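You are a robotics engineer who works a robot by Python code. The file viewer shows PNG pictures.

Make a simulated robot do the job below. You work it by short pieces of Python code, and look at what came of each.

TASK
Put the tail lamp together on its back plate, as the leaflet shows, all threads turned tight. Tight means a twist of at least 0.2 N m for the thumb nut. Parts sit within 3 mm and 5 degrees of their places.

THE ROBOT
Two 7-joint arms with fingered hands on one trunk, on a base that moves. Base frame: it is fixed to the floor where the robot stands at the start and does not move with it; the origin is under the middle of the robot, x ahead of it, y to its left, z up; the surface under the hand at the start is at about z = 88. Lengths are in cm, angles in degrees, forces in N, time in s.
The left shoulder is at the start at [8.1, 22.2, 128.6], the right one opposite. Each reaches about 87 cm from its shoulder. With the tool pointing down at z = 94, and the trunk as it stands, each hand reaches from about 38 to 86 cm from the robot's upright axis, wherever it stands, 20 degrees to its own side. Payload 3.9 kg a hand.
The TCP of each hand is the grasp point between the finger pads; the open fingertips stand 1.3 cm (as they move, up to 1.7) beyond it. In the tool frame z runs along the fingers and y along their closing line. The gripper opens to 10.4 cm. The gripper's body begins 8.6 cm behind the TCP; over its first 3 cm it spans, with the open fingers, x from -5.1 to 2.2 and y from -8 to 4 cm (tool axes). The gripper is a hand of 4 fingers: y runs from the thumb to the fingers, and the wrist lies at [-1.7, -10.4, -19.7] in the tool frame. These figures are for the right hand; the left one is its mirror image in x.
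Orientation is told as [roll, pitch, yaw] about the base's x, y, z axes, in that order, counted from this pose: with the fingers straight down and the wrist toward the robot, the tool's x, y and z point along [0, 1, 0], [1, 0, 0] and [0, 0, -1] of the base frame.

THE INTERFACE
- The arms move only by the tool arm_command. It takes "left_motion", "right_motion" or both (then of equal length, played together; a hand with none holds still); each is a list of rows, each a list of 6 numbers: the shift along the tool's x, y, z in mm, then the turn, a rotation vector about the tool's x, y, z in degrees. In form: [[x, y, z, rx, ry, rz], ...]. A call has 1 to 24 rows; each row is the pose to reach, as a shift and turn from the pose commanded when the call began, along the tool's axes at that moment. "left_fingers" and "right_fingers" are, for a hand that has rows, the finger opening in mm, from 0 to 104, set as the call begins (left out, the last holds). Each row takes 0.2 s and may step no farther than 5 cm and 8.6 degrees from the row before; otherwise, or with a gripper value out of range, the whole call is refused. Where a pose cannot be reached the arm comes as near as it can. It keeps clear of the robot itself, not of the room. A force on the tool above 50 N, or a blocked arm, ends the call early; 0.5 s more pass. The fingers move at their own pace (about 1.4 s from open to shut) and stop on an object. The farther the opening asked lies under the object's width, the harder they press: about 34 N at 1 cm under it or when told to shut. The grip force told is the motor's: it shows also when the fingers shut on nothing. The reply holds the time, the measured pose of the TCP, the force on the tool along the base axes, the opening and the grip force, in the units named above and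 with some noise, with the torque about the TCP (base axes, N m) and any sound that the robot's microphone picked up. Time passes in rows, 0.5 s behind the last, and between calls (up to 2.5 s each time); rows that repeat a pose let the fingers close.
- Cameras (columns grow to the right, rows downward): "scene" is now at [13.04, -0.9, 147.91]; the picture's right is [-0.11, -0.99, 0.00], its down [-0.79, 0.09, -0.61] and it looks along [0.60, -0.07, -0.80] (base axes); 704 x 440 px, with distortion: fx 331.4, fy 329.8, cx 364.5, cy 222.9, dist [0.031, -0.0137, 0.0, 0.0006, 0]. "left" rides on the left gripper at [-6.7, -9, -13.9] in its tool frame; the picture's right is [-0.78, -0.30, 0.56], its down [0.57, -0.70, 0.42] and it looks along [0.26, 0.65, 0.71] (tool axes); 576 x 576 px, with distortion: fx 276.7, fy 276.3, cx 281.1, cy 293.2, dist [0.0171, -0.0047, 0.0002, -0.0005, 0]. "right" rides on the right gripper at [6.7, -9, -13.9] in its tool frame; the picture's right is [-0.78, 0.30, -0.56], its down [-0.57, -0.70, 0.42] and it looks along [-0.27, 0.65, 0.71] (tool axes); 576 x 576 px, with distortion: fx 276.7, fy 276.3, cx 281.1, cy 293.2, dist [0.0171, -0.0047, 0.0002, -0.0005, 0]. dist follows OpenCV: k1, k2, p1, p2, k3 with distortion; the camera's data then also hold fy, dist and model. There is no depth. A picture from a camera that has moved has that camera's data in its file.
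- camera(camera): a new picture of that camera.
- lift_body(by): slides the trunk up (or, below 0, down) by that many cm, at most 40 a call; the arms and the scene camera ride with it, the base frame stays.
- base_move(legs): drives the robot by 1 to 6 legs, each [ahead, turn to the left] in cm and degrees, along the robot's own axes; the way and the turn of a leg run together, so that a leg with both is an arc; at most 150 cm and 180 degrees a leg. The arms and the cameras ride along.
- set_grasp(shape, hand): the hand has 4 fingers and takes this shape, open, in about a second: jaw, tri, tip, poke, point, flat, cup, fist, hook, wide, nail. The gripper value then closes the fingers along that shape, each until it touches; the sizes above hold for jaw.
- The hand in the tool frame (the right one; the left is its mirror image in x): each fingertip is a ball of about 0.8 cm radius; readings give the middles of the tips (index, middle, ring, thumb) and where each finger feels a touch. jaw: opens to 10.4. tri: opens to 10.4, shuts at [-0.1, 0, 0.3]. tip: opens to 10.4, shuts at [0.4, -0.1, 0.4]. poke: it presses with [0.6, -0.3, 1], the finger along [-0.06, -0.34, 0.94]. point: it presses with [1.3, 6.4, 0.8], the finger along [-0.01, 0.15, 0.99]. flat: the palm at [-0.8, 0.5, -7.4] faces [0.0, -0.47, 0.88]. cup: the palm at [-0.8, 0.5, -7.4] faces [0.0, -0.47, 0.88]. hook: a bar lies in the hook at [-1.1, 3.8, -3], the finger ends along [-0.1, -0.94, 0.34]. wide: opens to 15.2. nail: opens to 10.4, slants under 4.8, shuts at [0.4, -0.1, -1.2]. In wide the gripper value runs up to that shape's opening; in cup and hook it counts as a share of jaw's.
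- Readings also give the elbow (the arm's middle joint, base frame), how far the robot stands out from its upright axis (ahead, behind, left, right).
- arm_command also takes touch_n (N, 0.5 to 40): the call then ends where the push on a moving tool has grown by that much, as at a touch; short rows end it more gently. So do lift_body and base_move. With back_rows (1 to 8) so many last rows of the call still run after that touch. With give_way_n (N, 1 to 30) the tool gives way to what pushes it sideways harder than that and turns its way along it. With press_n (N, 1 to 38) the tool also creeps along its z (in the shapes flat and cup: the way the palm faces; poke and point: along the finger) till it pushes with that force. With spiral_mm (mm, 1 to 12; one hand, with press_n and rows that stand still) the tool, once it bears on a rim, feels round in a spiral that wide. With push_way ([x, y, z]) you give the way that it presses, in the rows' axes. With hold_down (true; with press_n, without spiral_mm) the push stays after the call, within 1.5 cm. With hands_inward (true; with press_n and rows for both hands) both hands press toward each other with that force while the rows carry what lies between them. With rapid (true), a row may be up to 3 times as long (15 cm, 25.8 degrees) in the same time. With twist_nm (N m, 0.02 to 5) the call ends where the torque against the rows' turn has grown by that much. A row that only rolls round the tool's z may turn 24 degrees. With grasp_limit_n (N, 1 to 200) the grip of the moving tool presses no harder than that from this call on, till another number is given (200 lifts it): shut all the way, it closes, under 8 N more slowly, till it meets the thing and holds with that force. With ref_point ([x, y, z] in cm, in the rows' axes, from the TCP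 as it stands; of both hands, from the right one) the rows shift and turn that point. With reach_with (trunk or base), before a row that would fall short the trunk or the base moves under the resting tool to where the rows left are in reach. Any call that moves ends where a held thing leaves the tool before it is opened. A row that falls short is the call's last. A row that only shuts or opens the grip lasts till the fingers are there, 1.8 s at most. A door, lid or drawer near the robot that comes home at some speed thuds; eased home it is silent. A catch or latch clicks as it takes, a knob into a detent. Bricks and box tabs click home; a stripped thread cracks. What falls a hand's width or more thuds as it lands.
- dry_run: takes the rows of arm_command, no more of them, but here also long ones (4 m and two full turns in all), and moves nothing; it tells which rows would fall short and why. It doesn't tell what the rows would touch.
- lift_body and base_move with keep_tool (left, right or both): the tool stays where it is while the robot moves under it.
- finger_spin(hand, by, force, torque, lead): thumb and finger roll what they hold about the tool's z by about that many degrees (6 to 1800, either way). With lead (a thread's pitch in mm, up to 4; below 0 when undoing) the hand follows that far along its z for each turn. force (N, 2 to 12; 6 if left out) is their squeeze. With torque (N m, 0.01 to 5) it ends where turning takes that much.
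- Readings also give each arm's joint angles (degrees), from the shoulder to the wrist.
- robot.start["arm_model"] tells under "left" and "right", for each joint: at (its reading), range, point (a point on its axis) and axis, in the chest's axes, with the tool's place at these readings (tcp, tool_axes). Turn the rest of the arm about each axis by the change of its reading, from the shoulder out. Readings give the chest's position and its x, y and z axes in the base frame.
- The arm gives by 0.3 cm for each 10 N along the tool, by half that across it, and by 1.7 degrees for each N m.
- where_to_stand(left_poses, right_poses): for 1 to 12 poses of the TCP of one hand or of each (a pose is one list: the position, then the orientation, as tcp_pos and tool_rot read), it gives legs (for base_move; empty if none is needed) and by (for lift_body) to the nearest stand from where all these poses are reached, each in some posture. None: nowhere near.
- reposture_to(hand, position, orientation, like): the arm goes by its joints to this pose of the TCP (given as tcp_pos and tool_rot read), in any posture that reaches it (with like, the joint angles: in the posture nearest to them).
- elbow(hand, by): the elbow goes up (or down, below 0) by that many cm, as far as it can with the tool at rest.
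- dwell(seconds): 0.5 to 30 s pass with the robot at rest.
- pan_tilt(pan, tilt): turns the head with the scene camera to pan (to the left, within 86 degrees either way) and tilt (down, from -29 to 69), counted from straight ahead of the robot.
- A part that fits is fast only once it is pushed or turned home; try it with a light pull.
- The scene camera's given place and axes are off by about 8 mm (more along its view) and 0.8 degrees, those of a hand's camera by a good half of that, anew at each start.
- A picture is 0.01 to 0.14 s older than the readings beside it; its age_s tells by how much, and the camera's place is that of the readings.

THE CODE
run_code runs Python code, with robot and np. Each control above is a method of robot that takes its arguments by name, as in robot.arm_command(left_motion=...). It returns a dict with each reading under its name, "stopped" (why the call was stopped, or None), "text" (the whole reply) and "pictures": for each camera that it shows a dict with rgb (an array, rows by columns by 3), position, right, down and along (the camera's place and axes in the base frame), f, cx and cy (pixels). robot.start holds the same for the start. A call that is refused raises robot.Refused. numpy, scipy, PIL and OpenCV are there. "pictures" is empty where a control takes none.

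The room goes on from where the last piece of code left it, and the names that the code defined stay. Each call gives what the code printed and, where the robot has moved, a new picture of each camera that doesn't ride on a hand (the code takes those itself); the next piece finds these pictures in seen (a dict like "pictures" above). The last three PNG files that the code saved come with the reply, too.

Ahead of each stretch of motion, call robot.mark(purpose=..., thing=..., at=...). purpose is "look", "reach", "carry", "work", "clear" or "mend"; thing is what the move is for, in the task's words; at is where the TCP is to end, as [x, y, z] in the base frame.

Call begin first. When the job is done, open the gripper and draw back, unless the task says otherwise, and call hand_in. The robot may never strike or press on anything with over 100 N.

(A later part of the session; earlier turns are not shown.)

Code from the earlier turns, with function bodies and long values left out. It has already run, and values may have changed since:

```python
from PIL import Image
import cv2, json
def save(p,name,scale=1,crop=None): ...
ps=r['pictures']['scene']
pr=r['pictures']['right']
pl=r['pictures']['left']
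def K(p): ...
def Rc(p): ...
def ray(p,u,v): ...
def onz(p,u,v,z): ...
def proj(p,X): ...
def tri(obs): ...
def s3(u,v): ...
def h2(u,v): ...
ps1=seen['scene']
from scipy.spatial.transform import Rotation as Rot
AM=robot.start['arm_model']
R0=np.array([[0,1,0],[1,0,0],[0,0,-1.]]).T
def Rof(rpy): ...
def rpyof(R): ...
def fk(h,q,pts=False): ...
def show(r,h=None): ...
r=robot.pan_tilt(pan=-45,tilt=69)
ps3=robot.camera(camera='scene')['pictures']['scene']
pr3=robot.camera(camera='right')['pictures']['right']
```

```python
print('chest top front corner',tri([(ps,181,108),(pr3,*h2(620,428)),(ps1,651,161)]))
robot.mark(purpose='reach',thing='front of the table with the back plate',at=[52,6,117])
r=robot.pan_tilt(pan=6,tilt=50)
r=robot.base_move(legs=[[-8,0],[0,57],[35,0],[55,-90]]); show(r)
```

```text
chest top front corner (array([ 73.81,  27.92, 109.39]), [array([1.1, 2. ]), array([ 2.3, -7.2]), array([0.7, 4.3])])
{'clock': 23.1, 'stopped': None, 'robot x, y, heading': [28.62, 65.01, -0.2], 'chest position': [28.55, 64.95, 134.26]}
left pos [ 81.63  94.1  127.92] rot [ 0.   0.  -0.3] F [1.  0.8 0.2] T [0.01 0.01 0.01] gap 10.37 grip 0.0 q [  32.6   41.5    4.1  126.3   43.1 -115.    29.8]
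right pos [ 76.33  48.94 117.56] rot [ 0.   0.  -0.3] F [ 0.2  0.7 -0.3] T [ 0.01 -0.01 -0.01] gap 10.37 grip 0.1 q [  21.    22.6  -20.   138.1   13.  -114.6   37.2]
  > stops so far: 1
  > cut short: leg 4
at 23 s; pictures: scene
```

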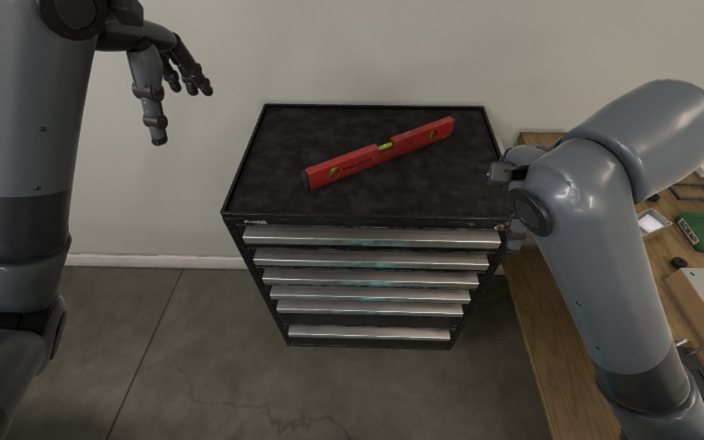

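```python
ps4=seen['scene']
print(r['text'].split('\n')[-3:])
print('chest top front corner',tri([(ps,181,108),(ps4,508,221),(ps1,651,161)]))
print('chest top back corner',tri([(ps,203,27),(ps4,484,106),(pr3,*h2(772,387))]))
print('chest top front far corner',tri([(ps1,460,50),(ps4,222,212),(pr3,*h2(343,0))]))
print('chest bottom front corner',tri([(ps1,517,311),(ps4,451,349),(pr3,*h2(395,655))]))
print('chest bottom front far corner',tri([(ps1,426,211),(ps4,288,346),(pr3,*h2(249,416)),(ps,103,293)]))
print('table far corner',tri([(ps,*s3(100,152)),(ps4,520,132)]))
for z in (10,20,30,88): print(z,onz(ps4,505,265,z),onz(ps4,550,439,z))
save(ps4,'s.png',4,(440,100,704,440))
```

```text
['head pan, tilt: [5.9, 49.9]', 'stops so far: 1', 'cut short: leg 4']
chest top front corner (array([95.31, 37.09, 96.34]), [array([ 4.2, -0.2]), array([ 3.3, -3.4]), array([-9.6, -1.1])])
chest top back corner (array([139.1 ,  38.46,  98.1 ]), [array([2.5, 0.6]), array([-1. ,  2.1]), array([ 1.4, -2.8])])
chest top front far corner (array([ 91.04, 104.5 ,  96.06]), [array([-0.2,  3.8]), array([-0.4, -1.2]), array([-0. , -5.2])])
chest bottom front corner (array([93.07, 35.39, 16.63]), [array([2.5, 2.2]), array([-0.1,  0.5]), array([-1.3, -2.3])])
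chest bottom front far corner (array([ 89.09, 102.36,  14.57]), [array([-0.5,  1.1]), array([ 0.7, -1.3]), array([-2.5, -3.4]), array([ 3.5, -0.9])])
table far corner (array([138.61,  24.81,  90.41]), [array([ 0. , -0.5]), array([-0.3,  0.5])])
10 [141.66   3.49  10.  ] [66.79  0.59 10.  ]
20 [134.75   7.81  20.  ] [65.06  5.11 20.  ]
30 [127.83  12.12  30.  ] [63.33  9.63 30.  ]
88 [87.72 37.16 88.  ] [53.31 35.82 88.  ]
at 23 s; pictures: s.png
```

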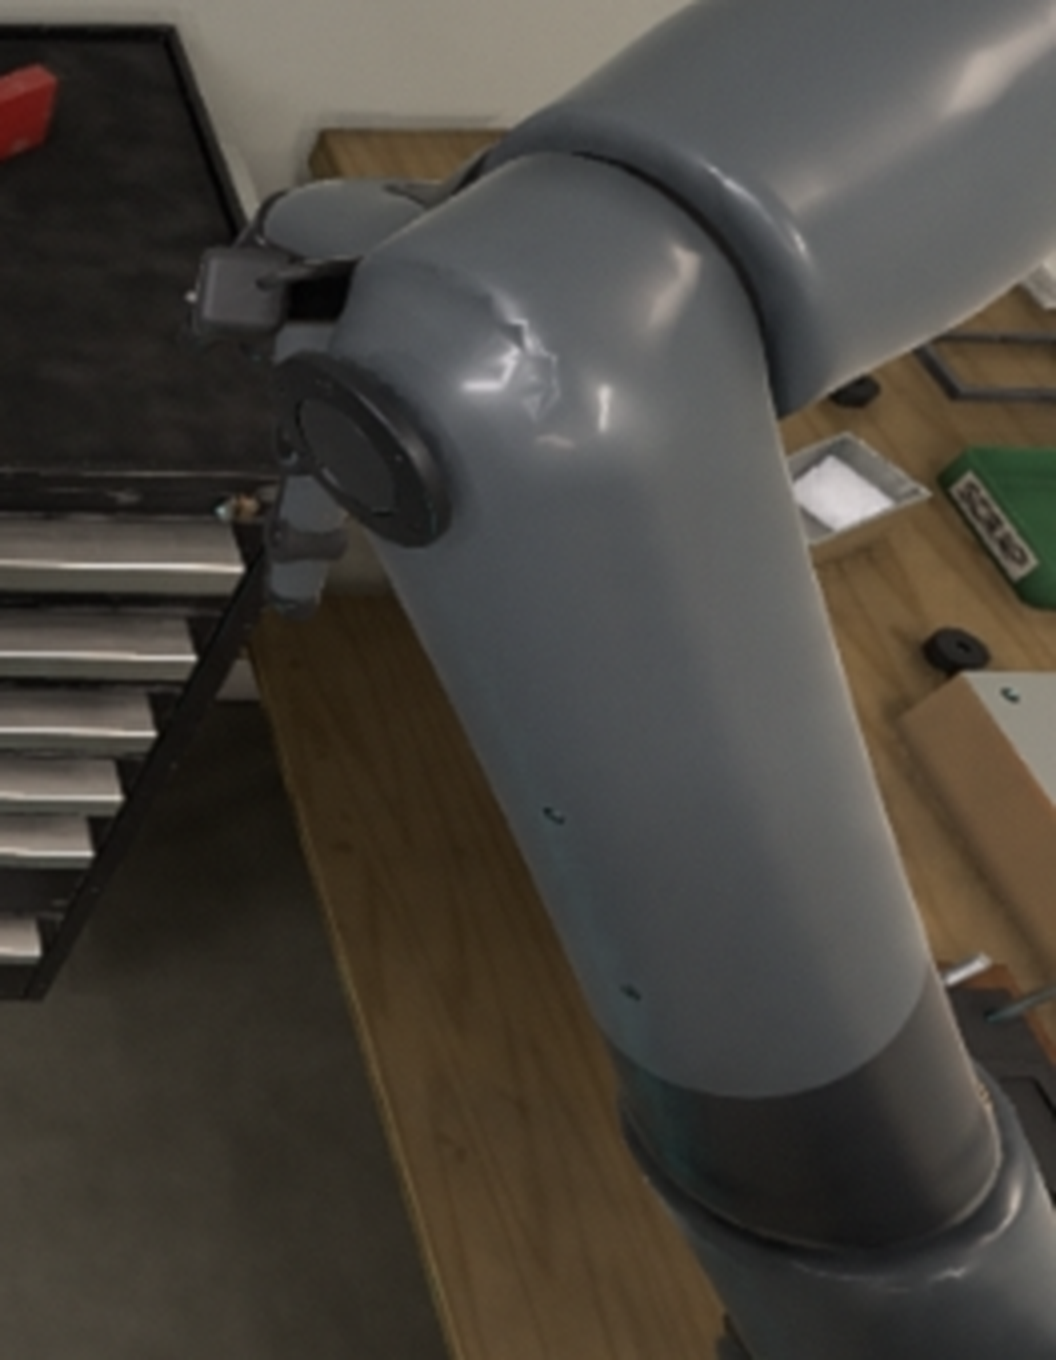

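```python
robot.mark(purpose='reach',thing='front of the table with the back plate',at=[45.5,7,117.5])
r=robot.base_move(legs=[[21,0],[13,-86]]); show(r)
ps5=robot.camera(camera='scene')['pictures']['scene']
pr5=robot.camera(camera='right')['pictures']['right']
pl5=robot.camera(camera='left')['pictures']['left']
save(ps5,'s.png',2); save(pr5,'r.png',2); save(pl5,'l.png',2)
```

```text
{'clock': 28.3, 'stopped': None, 'robot x, y, heading': [57.64, 57.03, -85.4], 'chest position': [57.99, 56.68, 134.37]}
left pos [ 91.52   6.17 127.84] rot [  0.    0.1 -85.5] F [-0.3 -0.3  0.1] T [ 0.02 -0.02  0.01] gap 10.37 grip 0.0 q [  32.7   41.5    4.1  126.2   43.  -115.    29.8]
right pos [ 45.84   7.77 117.56] rot [  0.    0.  -85.5] F [ 0.2 -0.8  0.8] T [ 0.02 -0.01  0.  ] gap 10.37 grip 0.0 q [  21.    22.6  -19.9  138.2   13.  -114.7   37.1]
  > stops so far: 1
at 28 s; pictures: scene, s.png, r.png, l.png
```

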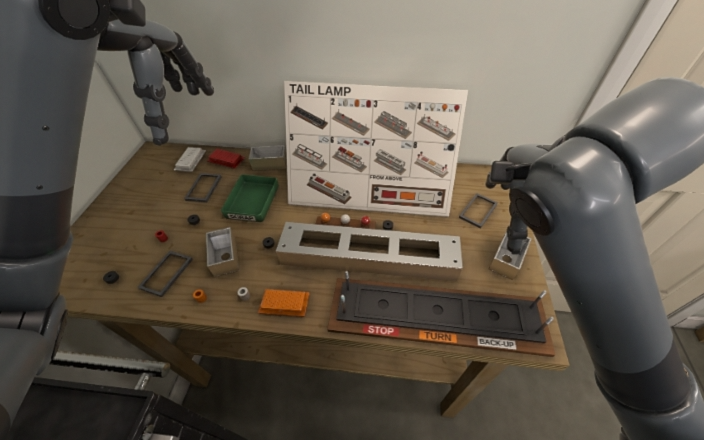

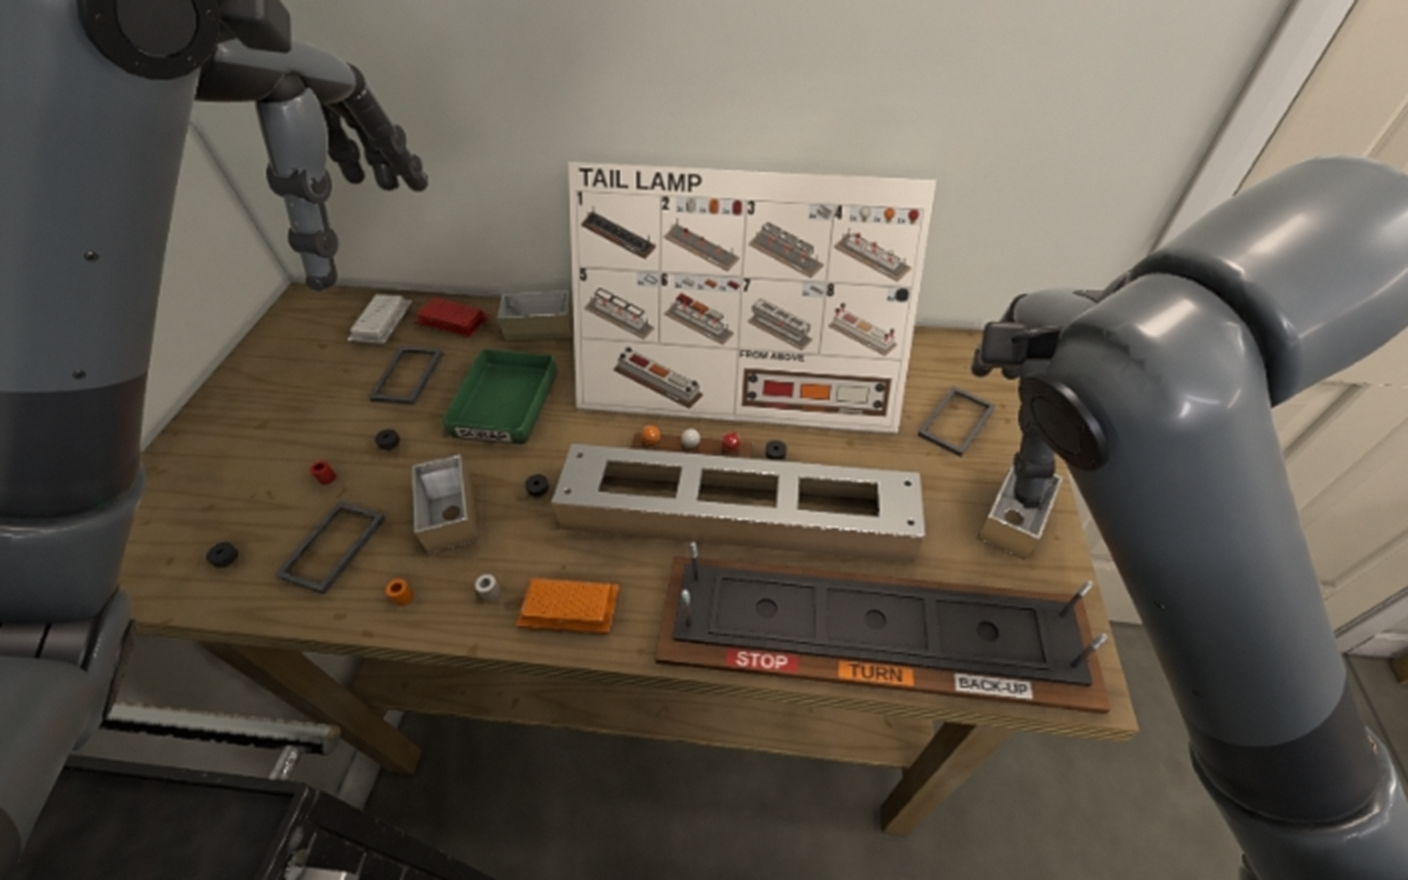

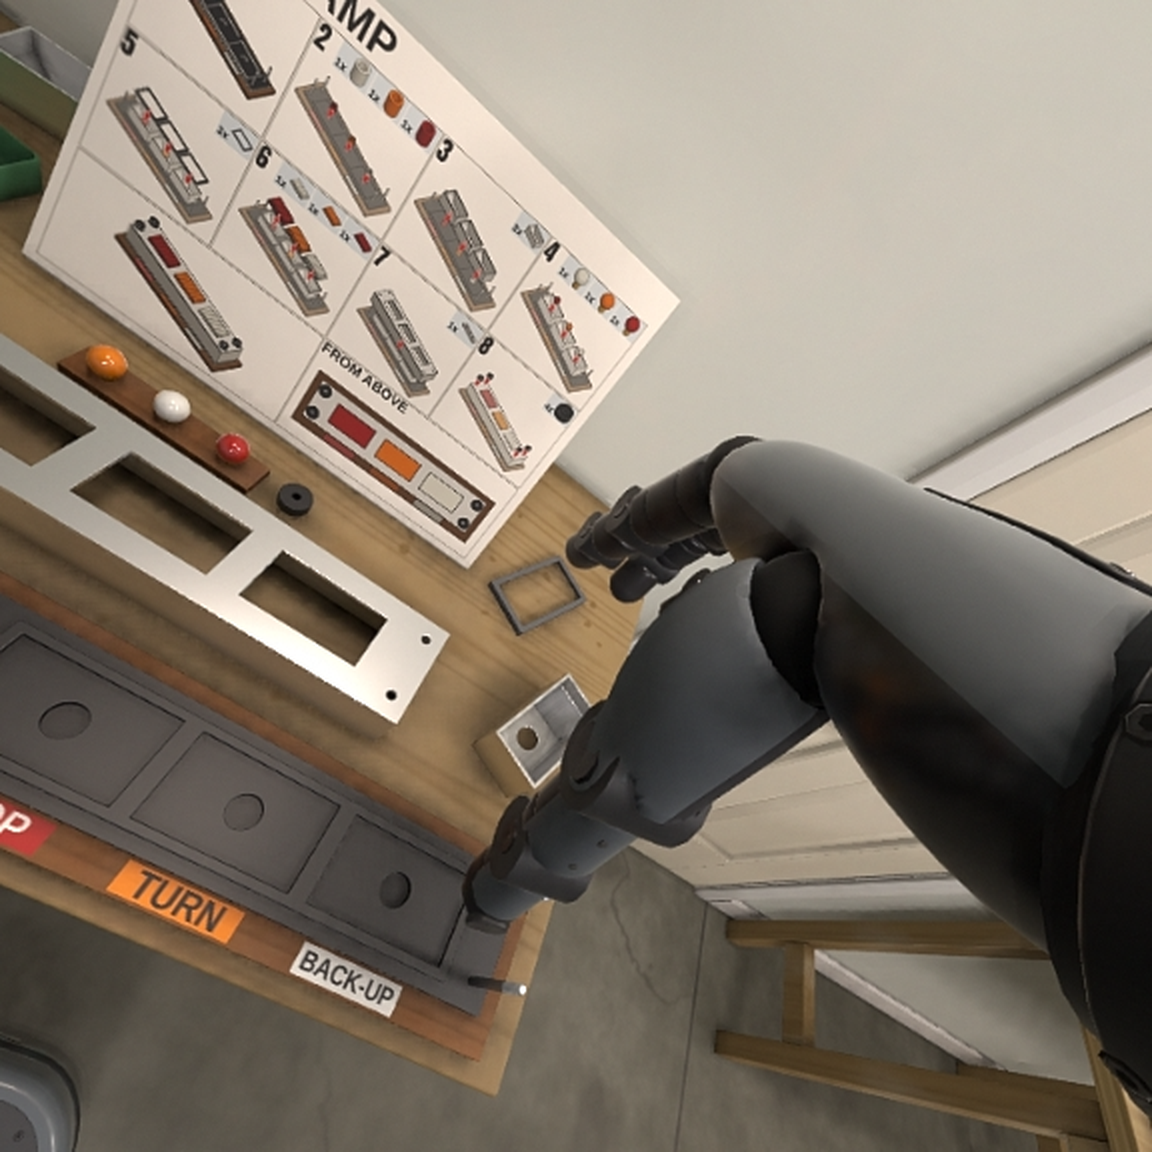

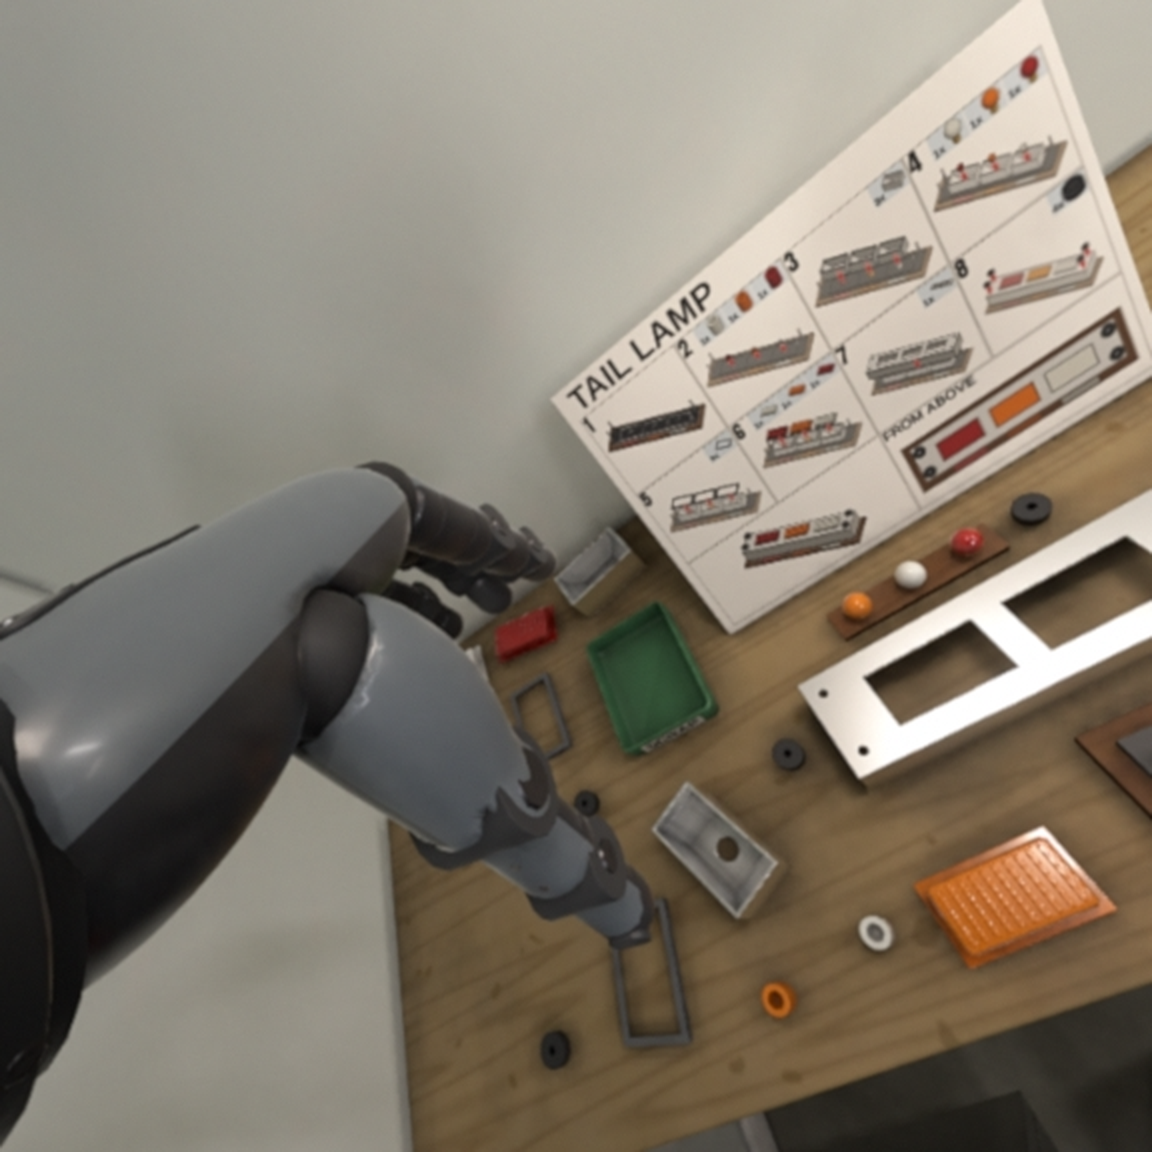

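```python
def shot(cam,n=6):
    P=[robot.camera(camera=cam)['pictures'][cam] for i in range(n)]
    p=dict(P[-1]); p['rgb']=np.mean([np.asarray(q['rgb'],float) for q in P],0)
    for k in ('position','right','down','along'): p[k]=np.mean([np.asarray(q[k],float) for q in P],0)
    p['cam']=cam
    return p
ps5=shot('scene',8);pr5=shot('right',8);pl5=shot('left',8)
def warp_plane(p,O,ex,ey,W,H,res):
    xs=(np.arange(int(W*res))+.5)/res; ys=(np.arange(int(H*res))+.5)/res
    X=np.array(O)[None,None]+xs[None,:,None]*np.array(ex)+ys[:,None,None]*np.array(ey)
    Y=(X-np.array(p['position']))@Rc(p)
    z=np.maximum(Y[...,2],1e-3);x=Y[...,0]/z;y=Y[...,1]/z;r2=np.minimum(x*x+y*y,3.0);k1,k2,p1,p2,k3=p['dist']
    g=1+k1*r2+k2*r2*r2
    u=p['f']*(x*g+2*p1*x*y+p2*(r2+2*x*x))+p['cx'];v=p['fy']*(y*g+p1*(r2+2*y*y)+2*p2*x*y)+p['cy']
    return np.clip(cv2.remap(np.asarray(p['rgb'],np.float32),u.astype(np.float32),v.astype(np.float32),cv2.INTER_CUBIC),0,255).astype(np.uint8)
BL,e=tri([(ps5,*h2(576,408)),(pr5,*h2(22,252)),(pl5,*h2(731,633))]);print(BL,e)
BR,e=tri([(ps5,*h2(899,432)),(pr5,*h2(469,567))]);print(BR,e)
TR,e=tri([(ps5,*h2(935,180)),(pr5,*h2(680,300))]);print(TR,e)
TL,e=tri([(ps5,*h2(568,161)),(pl5,*h2(551,400))]);print(TL,e)
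ex=(BR-BL)/np.linalg.norm(BR-BL);ey=(BR-TR);ey-=ex*(ey@ex);Hh=np.linalg.norm(ey);ey/=Hh;Ww=np.linalg.norm(BR-BL)
print(Ww,Hh)
Image.fromarray(warp_plane(pr5,BL-ey*(Hh+1)-ex,ex,ey,Ww+2,Hh+2,36)).save('r.png')
Image.fromarray(warp_plane(pl5,BL-ey*(Hh+1)-ex,ex,ey,Ww+2,Hh+2,36)).save('l.png')
```

```text
[ 91.42 -14.52  87.49] [array([2.7, 0.9]), array([-2.8, -2.6]), array([-1.7,  0.5])]
[ 48.61 -16.12  89.77] [array([0.2, 0.2]), array([-0.1, -0.4])]
[ 49.28 -38.46 112.19] [array([-0.7,  0.3]), array([0.9, 0.2])]
[ 90.96 -24.31 117.52] [array([-0.6,  1.9]), array([-0.9, -2.7])]
42.9003681251843 31.632279318667397
at 28 s; pictures: r.png, l.png
```

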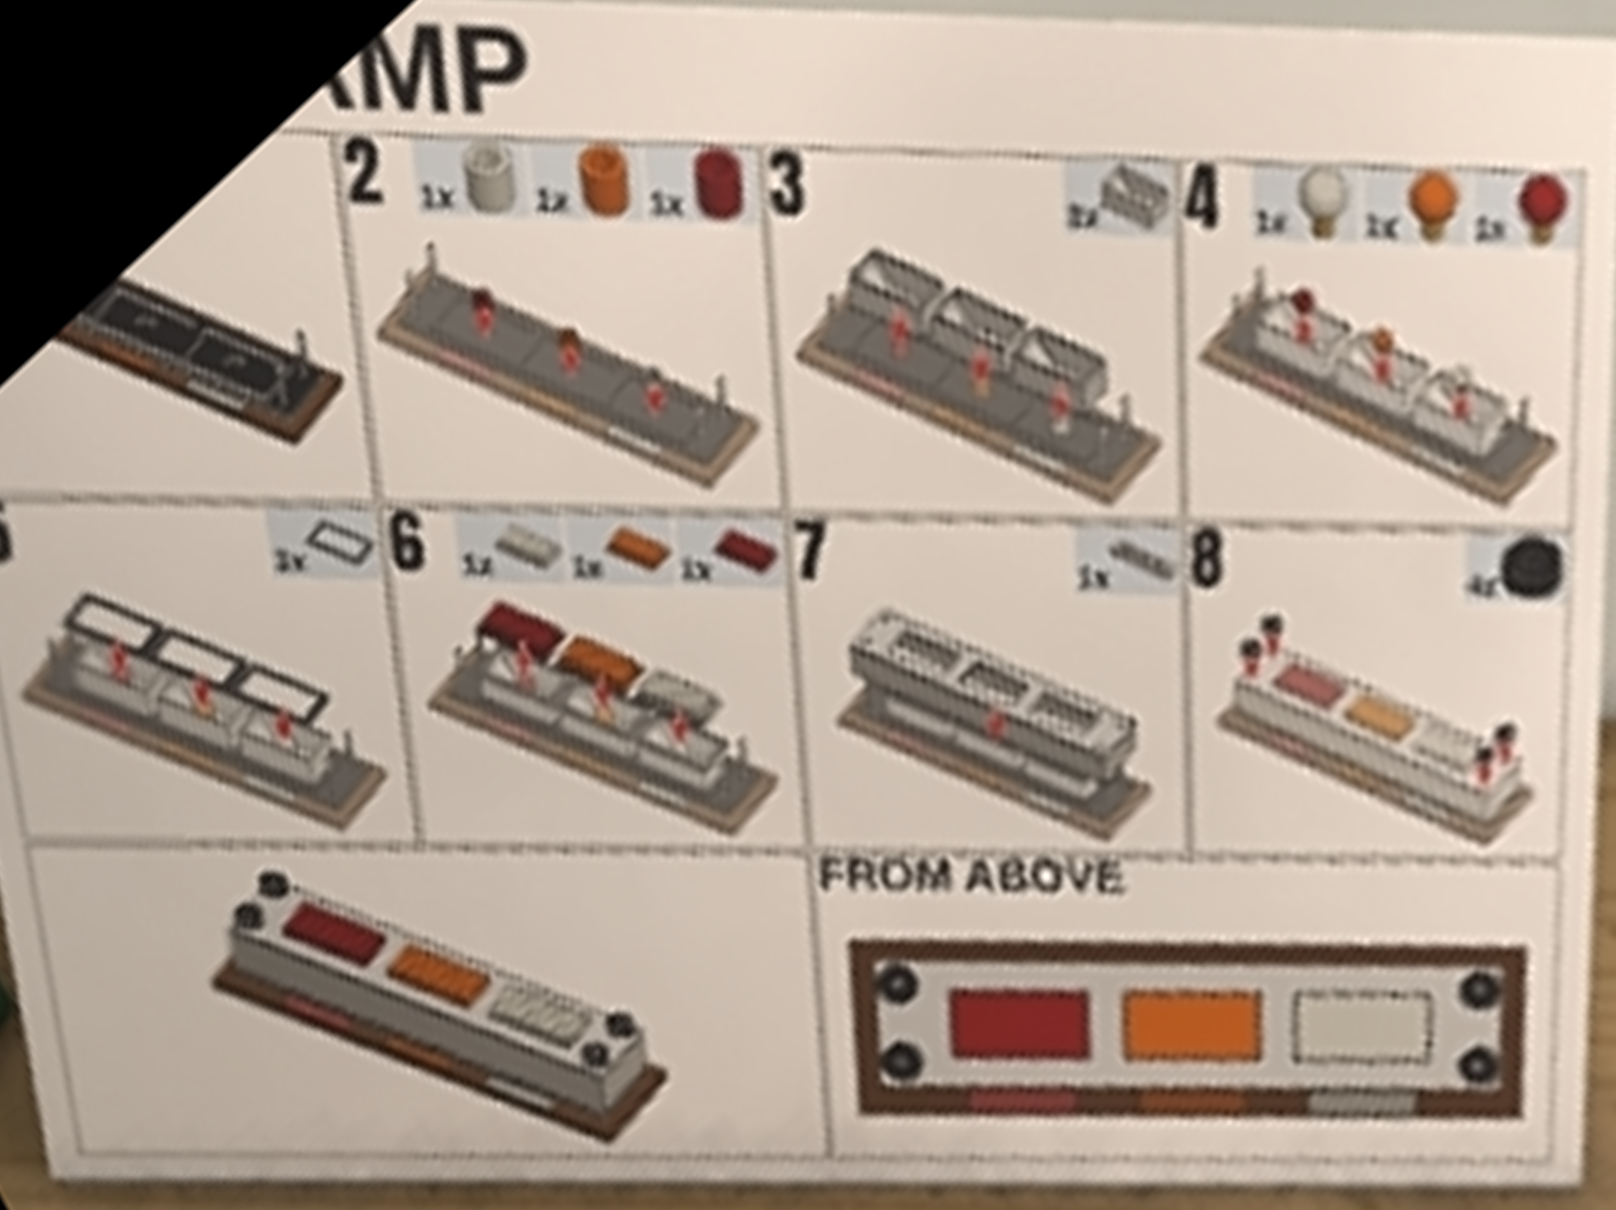

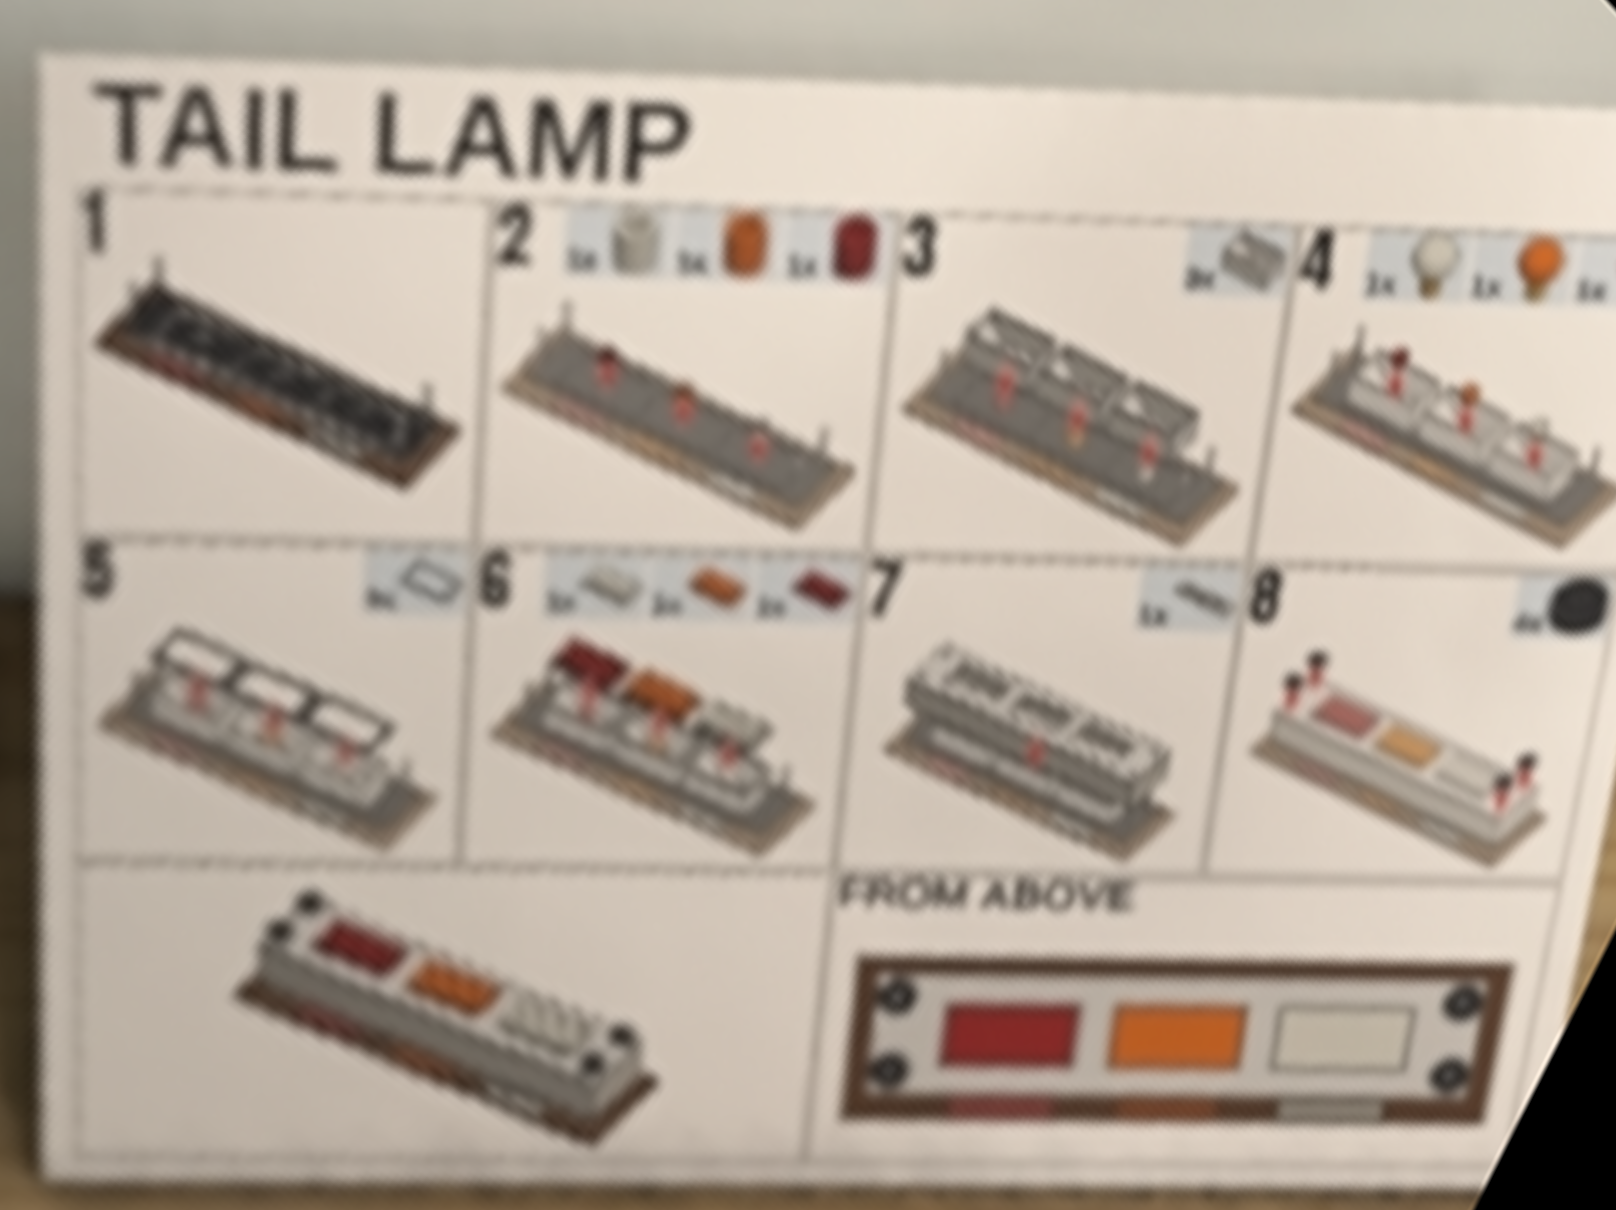

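```python
V={}
def addview(name,p,cam,stand):
    p=dict(p);p['cam']=cam;p['stand']=stand;p['name']=name
    p['R0']=Rc(p);p['o0']=np.array(p['position'],float);V[name]=p;return p
for n,p,c,s in [('ps',ps,'scene',0),('pr',pr,'right',0),('pl',pl,'left',0),('ps1',ps1,'scene',0),('ps3',ps3,'scene',1),('pr3',pr3,'right',1),('ps5',ps5,'scene',5),('pr5',pr5,'right',5),('pl5',pl5,'left',5)]:
    addview(n,p,c,s)
OBS=[]
def ob(view,conv,sig=0.7,**kw):
    for k,(u,v) in kw.items(): OBS.append((view,k,*conv(u,v),sig))
ob('ps',s3,hS=(184,635),hT=(190,763),hB=(197,917),sLF=(127,507),sLB=(199,496),sRF=(127,1020),sRB=(233,999),cLF=(283,388),cLB=(344,381),cRF=(340,756),cRB=(423,742),bO=(434,451),bW=(445,491),bR=(457,535),n3=(475,595),
   tNL=(76,1193),tFL=(100,152),tFR=(557,110),lBL=(468,385),lBR=(597,760),lTL=(677,60),kW=(166,385),kO=(148,329),kR=(283,227),n1=(169,218),n2=(345,253),brdRF=(95,1130),brdRB=(310,1088),brdLB=(250,535),brdLF=(104,553))
ob('ps5',h2,hS=(766,607),hT=(874,619),hB=(987,631),sLF=(686,594),sLB=(694,546),sRF=(1102,637),sRB=(1087,585),cLF=(567,491),cLB=(580,455),cRF=(911,522),cRB=(907,483),bO=(651,435),bW=(690,438),bR=(731,440),n3=(776,447),
   tNL=(1138,732),tFR=(292,284),lBL=(576,408),lBR=(899,432),lTL=(568,161),lTR=(935,180),kW=(485,582),kO=(397,587),kR=(320,467),n1=(220,551),n2=(386,436),n4=(537,483),brdRF=(1109,709),brdLB=(673,558),brdLF=(656,660))
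ob('pr5',h2,hS=(65,719),hT=(244,811),hB=(395,888),sRF=(522,989),cRF=(391,695),cRB=(426,639),bO=(106,362),bW=(171,406),bR=(233,448),n3=(295,495),tNL=(497,1094),lBL=(22,252),lBR=(469,567),lTR=(680,300),brdRF=(480,1060))
ob('pl5',h2,cLF=(863,750),cLB=(823,693),bO=(856,605),bW=(910,575),bR=(967,542),n3=(1032,506),lBL=(731,633),lTL=(551,400),kW=(876,933),kO=(776,1000),n1=(552,1050),n2=(586,802),n4=(787,753),brdLB=(1076,739))
ob('pr',h2,hS=(103,386),sLF=(149,220),sLB=(233,282),cLF=(412,301),cLB=(462,340),cRF=(85,623),cRB=(196,674),bO=(482,443),bW=(462,476),bR=(441,514),n3=(409,568),tFL=(453,98),tFR=(721,343),lBL=(549,424),lBR=(375,795),lTL=(853,337),kW=(335,227),kO=(365,188),kR=(519,234),n1=(456,161),n2=(544,286),brdLB=(279,372))
ob('pl',h2,hS=(948,597),hT=(1092,719),sLF=(833,514),sLB=(894,470),cLF=(847,352),cLB=(897,312),bO=(1032,310),bW=(1090,333),tFL=(549,320),tFR=(829,48),lBL=(981,247),kW=(729,416),kO=(680,389),kR=(710,265),n1=(626,319),n2=(771,245),brdLB=(907,481),brdLF=(796,565))
ob('pr3',h2,hS=(493,738),hT=(378,822),hB=(203,948),cRF=(430,998),cRB=(475,1080),bO=(726,840),bW=(703,875),bR=(677,916),n3=(635,970),lBL=(783,819),brdLF=(534,631))
ob('ps1',h2,hS=(1254,641),hT=(1170,701),hB=(1074,769),sLF=(1329,546),sLB=(1393,592),sRF=(1001,769),sRB=(1060,845),cRF=(1286,835),tNL=(872,777),brdRF=(916,768),brdLF=(1266,545),brdLB=(1379,640))
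ob('ps3',h2,hS=(535,241),hT=(553,324),hB=(575,416),sRF=(549,474),sRB=(609,459),cRF=(650,311),cRB=(701,298),bO=(686,90),lBL=(703,36),lTR=(1045,46),brdRF=(537,535))
from scipy.sparse import lil_matrix
CAL={'scene':np.zeros(6),'left':np.zeros(6),'right':np.zeros(6)}
STD={}; PT={}; DV={}
SC={0:(0,0),1:(0,0),5:(57.6,57)}
def pose_of(p,cal,std,dv):
    R=p['R0']@Rot.from_rotvec(np.radians(cal[3:]+dv[3:])).as_matrix(); o=p['o0']+p['R0']@(cal[:3]+dv[:3])
    c=np.array([*SC[p['stand']],0.]);Rz=Rot.from_rotvec([0,0,np.radians(std[2])]).as_matrix()
    return Rz@R, Rz@(o-c)+c+np.array([std[0],std[1],0])
def apply(p):
    R,o=pose_of(p,CAL[p['cam']],STD.get(p['stand'],np.zeros(3)),DV.get(p['name'],np.zeros(6)))
    p['right'],p['down'],p['along']=R.T;p['position']=o
def pj(p,R,o,X):
    Y=(X-o)@R;x=Y[...,0]/Y[...,2];y=Y[...,1]/Y[...,2];r2=x*x+y*y;k1,k2,p1,p2,k3=p['dist'];g=1+k1*r2+k2*r2*r2
    return np.stack([p['f']*(x*g+2*p1*x*y+p2*(r2+2*x*x))+p['cx'],p['fy']*(y*g+p1*(r2+2*y*y)+2*p2*x*y)+p['cy']],-1)
REF=5
def BA(obs,groups={},zpri={},verbose=True,dvs=(0.05,0.06)):
    names=sorted({o[1] for o in obs if sum(1 for q in obs if q[1]==o[1])>1}); obs=[o for o in obs if o[1] in names]
    views=sorted({o[0] for o in obs}); stands=sorted({V[v]['stand'] for v in views}-{REF}); cams=['scene','left','right']
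    for n in names:
        if n not in PT: PT[n]=tri([(V[o[0]],o[2],o[3]) for o in obs if o[1]==n])[0]
    gs=sorted(set(groups[n] for n in names if n in groups))
    x0=np.concatenate([CAL[c] for c in cams]+[STD.get(s,np.zeros(3)) for s in stands]+[DV.get(v,np.zeros(6)) for v in views]+[PT[n] for n in names]+[[np.median([PT[n][2] for n in names if groups.get(n)==g]) for g in gs]])
    iS=18;iV=iS+3*len(stands);iP=iV+6*len(views);iG=iP+3*len(names)
    ni={n:i for i,n in enumerate(names)}
    byv={v:(np.array([ni[o[1]] for o in obs if o[0]==v]),np.array([o[2:4] for o in obs if o[0]==v]),np.array([o[4] for o in obs if o[0]==v])) for v in views}
    gi=np.array([(ni[n],gs.index(groups[n])) for n in names if n in groups],int).reshape(-1,2)
    sp=np.concatenate([[.5,.5,.8,.5,.5,.5],[.3,.3,.45,.3,.3,.3]*2,[1,1,.6]*len(stands),([dvs[0]]*3+[dvs[1]]*3)*len(views)])
    def f(x,raw=False):
        P=x[iP:iG].reshape(-1,3);out=[];rw={}
        for j,v in enumerate(views):
            p=V[v];ci=cams.index(p['cam']);s=np.zeros(3) if p['stand']==REF else x[iS+3*stands.index(p['stand']):][:3]
            R,o=pose_of(p,x[6*ci:6*ci+6],s,x[iV+6*j:iV+6*j+6]);I,uv,sg=byv[v]
            e=(pj(p,R,o,P[I])-uv);rw[v]=e;e=e/sg[:,None]
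            n2=(e**2).sum(1,keepdims=True);e=e*np.sqrt(np.log1p(n2/6)*6/np.maximum(n2,1e-12))
            out.append(e.ravel())
        if raw: return rw
        out.append(x[:iP]/sp); out.append((P[gi[:,0],2]-x[iG+gi[:,1]])/0.02)
        out.append(np.array([(x[iG+gs.index(g)]-z)/s for g,(z,s) in zpri.items() if g in gs]))
        return np.concatenate(out)
    x=x0.copy();lam=1e-3
    for it in range(25):
        f0=f(x);J=np.zeros((len(f0),len(x)))
        for k in list(range(iP))+list(range(iG,len(x))):
            d=x.copy();d[k]+=1e-4;J[:,k]=(f(d)-f0)/1e-4
        rowpt=np.concatenate([np.repeat(byv[v][0],2) for v in views]+[-np.ones(iP,int),gi[:,0],-np.ones(len(f0)-2*len(obs)-iP-len(gi),int)]);m=np.where(rowpt>=0)[0]
        for a in range(3):
            d=x.copy();d[iP+a:iG:3]+=1e-4;J[m,iP+3*rowpt[m]+a]=((f(d)-f0)/1e-4)[m]
        Hh=J.T@J;g=J.T@f0
        while True:
            dx=-np.linalg.solve(Hh+lam*np.eye(len(x)),g)
            if (f(x+dx)**2).sum()<=(f0**2).sum() or lam>1e6: break
            lam*=10
        x=x+dx;lam=max(lam/10,1e-6)
        if np.abs(dx).max()<2e-3: break
    sd=np.sqrt(np.diag(np.linalg.inv(Hh+1e-6*np.eye(len(x)))))
    for i,c in enumerate(cams): CAL[c]=x[6*i:6*i+6]
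    for i,s in enumerate(stands): STD[s]=x[iS+3*i:iS+3*i+3]
    for j,v in enumerate(views): DV[v]=x[iV+6*j:iV+6*j+6]
    for n in names: PT[n]=x[iP+3*ni[n]:][:3]
    for p in V.values(): apply(p)
    rw=f(x,True)
    if verbose:
        for i,c in enumerate(cams): print(c,CAL[c],'+-',sd[6*i:6*i+6])
        print('stands',STD,'planes',{g:(round(x[iG+i],2),round(sd[iG+i],2)) for i,g in enumerate(gs)})
        for v in views: print(v,len(rw[v]),'med err %.2f'%np.median(np.linalg.norm(rw[v],axis=1)),'dv',DV[v],'bad',[names[i] for i,e in zip(byv[v][0],rw[v]) if np.linalg.norm(e)>2][:8])
    return rw
GR=dict(tNL='t',tFL='t',tFR='t',hS='h',hT='h',hB='h',sLF='s',sLB='s',sRF='s',sRB='s',cLF='c',cLB='c',cRF='c',cRB='c',bO='b',bW='b',bR='b',n1='n',n2='n',n3='n',n4='n',kW='k',kO='k',kR='k',brdRF='d',brdRB='d',brdLF='d',brdLB='d')
rw=BA(OBS,GR,{'t':(88,1)})
for n in PT: print(n,PT[n])
```

```text
scene [ 0.46 -0.27  2.02 -0.41  0.04  0.4 ] +- [0.13 0.17 0.19 0.09 0.13 0.13]
left [ 0.24 -0.34 -0.43 -0.32 -0.04 -0.32] +- [0.2  0.17 0.26 0.13 0.17 0.14]
right [ 0.05  0.21 -0.16  0.14 -0.32  0.24] +- [0.18 0.15 0.24 0.12 0.12 0.13]
stands {0: array([-0.14, -0.19,  0.03]), 1: array([-0.02, -0.2 ,  0.03])} planes {'b': (np.float64(90.22), np.float64(0.37)), 'c': (np.float64(93.26), np.float64(0.35)), 'd': (np.float64(88.82), np.float64(0.38)), 'h': (np.float64(89.84), np.float64(0.37)), 'k': (np.float64(90.06), np.float64(0.38)), 'n': (np.float64(89.39), np.float64(0.38)), 's': (np.float64(96.35), np.float64(0.34)), 't': (np.float64(87.56), np.float64(0.4))}
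pl 18 med err 0.38 dv [ 0.01  0.    0.01 -0.03  0.   -0.02] bad []
pl5 14 med err 0.26 dv [-0.01 -0.01 -0.01  0.02 -0.01  0.  ] bad []
pr 22 med err 0.34 dv [-0.02  0.01  0.   -0.01 -0.04  0.01] bad ['sLF']
pr3 11 med err 0.37 dv [ 0.01 -0.01  0.    0.02 -0.   -0.01] bad []
pr5 15 med err 0.30 dv [ 0.02  0.01 -0.01 -0.    0.02  0.01] bad []
ps 29 med err 0.30 dv [-0.   -0.01 -0.01  0.01  0.02  0.03] bad []
ps1 12 med err 0.53 dv [ 0.01  0.01  0.01 -0.01 -0.01 -0.01] bad ['brdLF']
ps3 11 med err 0.57 dv [ 0.01  0.01  0.01 -0.02  0.02  0.01] bad []
ps5 30 med err 0.39 dv [-0.02 -0.01 -0.    0.01 -0.02 -0.03] bad []
bO [79.23 -9.35 90.22]
bR [ 69.19 -10.02  90.23]
bW [74.21 -9.64 90.22]
brdLB [72.7   6.49 88.82]
brdLF [71.83 17.91 88.82]
brdRF [28.84 15.13 88.83]
cLB [85.57 -2.4  93.26]
cLF [85.25  2.81 93.26]
cRB [48.31 -4.84 93.26]
cRF [47.96  0.36 93.26]
hB [39.77  9.73 89.84]
hS [61.76 11.15 89.84]
hT [50.77 10.45 89.84]
kO [100.04  15.52  90.06]
kR [116.75   2.35  90.06]
kW [91.19 13.51 90.06]
lBL [ 90.62 -13.87  88.34]
lBR [ 48.58 -16.81  88.45]
lTL [ 91.73 -28.85 114.39]
lTR [ 49.76 -31.84 114.45]
n1 [121.42  14.46  89.39]
n2 [111.99  -4.    89.39]
n3 [ 63.61 -10.53  89.39]
n4 [90.95 -0.35 89.39]
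sLB [69.53  9.01 96.35]
sLF [69.15 14.21 96.35]
sRB [32.17  6.54 96.34]
sRF [31.81 11.76 96.34]
tFL [140.59  23.74  87.56]
tFR [144.53 -32.83  87.56]
tNL [25.97 16.18 87.56]
at 28 s; pictures: none, as the robot has not moved
```

```python
from PIL import ImageDraw
def crop(p,X,half=30,S=8,gain=1.0,marks=None,lines=None):
    c=proj(p,X)[0] if len(X)==3 else np.array(X,float)
    u0=int(round(c[0]))-half;v0=int(round(c[1]))-half
    M=np.array([[S,0,(0.5-u0)*S-.5],[0,S,(0.5-v0)*S-.5]],float)
    im=cv2.warpAffine(np.asarray(p['rgb'],np.float32),M,(2*half*S,2*half*S),flags=cv2.INTER_CUBIC)
    im=255*np.clip(im/255,0,1)**(1/gain)
    im=Image.fromarray(im.astype(np.uint8));d=ImageDraw.Draw(im)
    tf=lambda uv:(np.atleast_2d(uv)@M[:,:2].T+M[:,2])
    for u in range((u0//10+1)*10,u0+2*half,10):
        x=tf([u,v0])[0,0];d.line([x,0,x,6],fill='yellow');d.text((x+2,6),str(u),fill='yellow')
    for v in range((v0//10+1)*10,v0+2*half,10):
        y=tf([u0,v])[0,1];d.line([0,y,6,y],fill='yellow');d.text((8,y-4),str(v),fill='yellow')
    d.text((30,2*half*S-12),p.get('name',''),fill='cyan')
    if marks is not None:
        for x,y in tf(proj(p,marks)): d.ellipse([x-1,y-1,x+1,y+1],fill=(0,255,0))
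    for L in (lines or []):
        d.line([tuple(q) for q in tf(proj(p,L))],fill=(0,255,0),width=1)
    return im
def sheet(ims,name,cols=3):
    w=max(i.width for i in ims);h=max(i.height for i in ims);rows=(len(ims)+cols-1)//cols
    o=Image.new('RGB',(w*min(cols,len(ims)),h*rows))
    for k,i in enumerate(ims): o.paste(i,((k%cols)*w,(k//cols)*h))
    o.save(name)
sheet([crop(V['pl5'],PT['kW'],20,12),crop(V['ps5'],PT['kW'],20,12),crop(V['pr'],PT['kW'],20,12),crop(V['pr5'],PT['hT'],20,12,1.5),crop(V['pr5'],PT['hS'],20,12,1.5),crop(V['pr5'],PT['sRF']-[0,0,2],20,12,1.3),crop(V['pr5'],PT['n3'],20,12,1.5),crop(V['pr5'],PT['bR'],20,12),crop(V['pr3'],PT['bR'],20,12)],'a.png')
sheet([crop(V['pl5'],(360,425),60,4),crop(V['ps'],(376,318),40,6),crop(V['pr5'],(275,368),40,6),crop(V['pl5'],(508,448),60,4),crop(V['pr'],(133,132),40,6),crop(V['ps5'],(285,302),40,6),crop(V['pr'],(176,482),80,3),crop(V['pr3'],(95,480),80,3,1.5),crop(V['pr5'],(120,405),80,3,1.5)],'b.png')
```

```text
at 28 s; pictures: a.png, b.png
```

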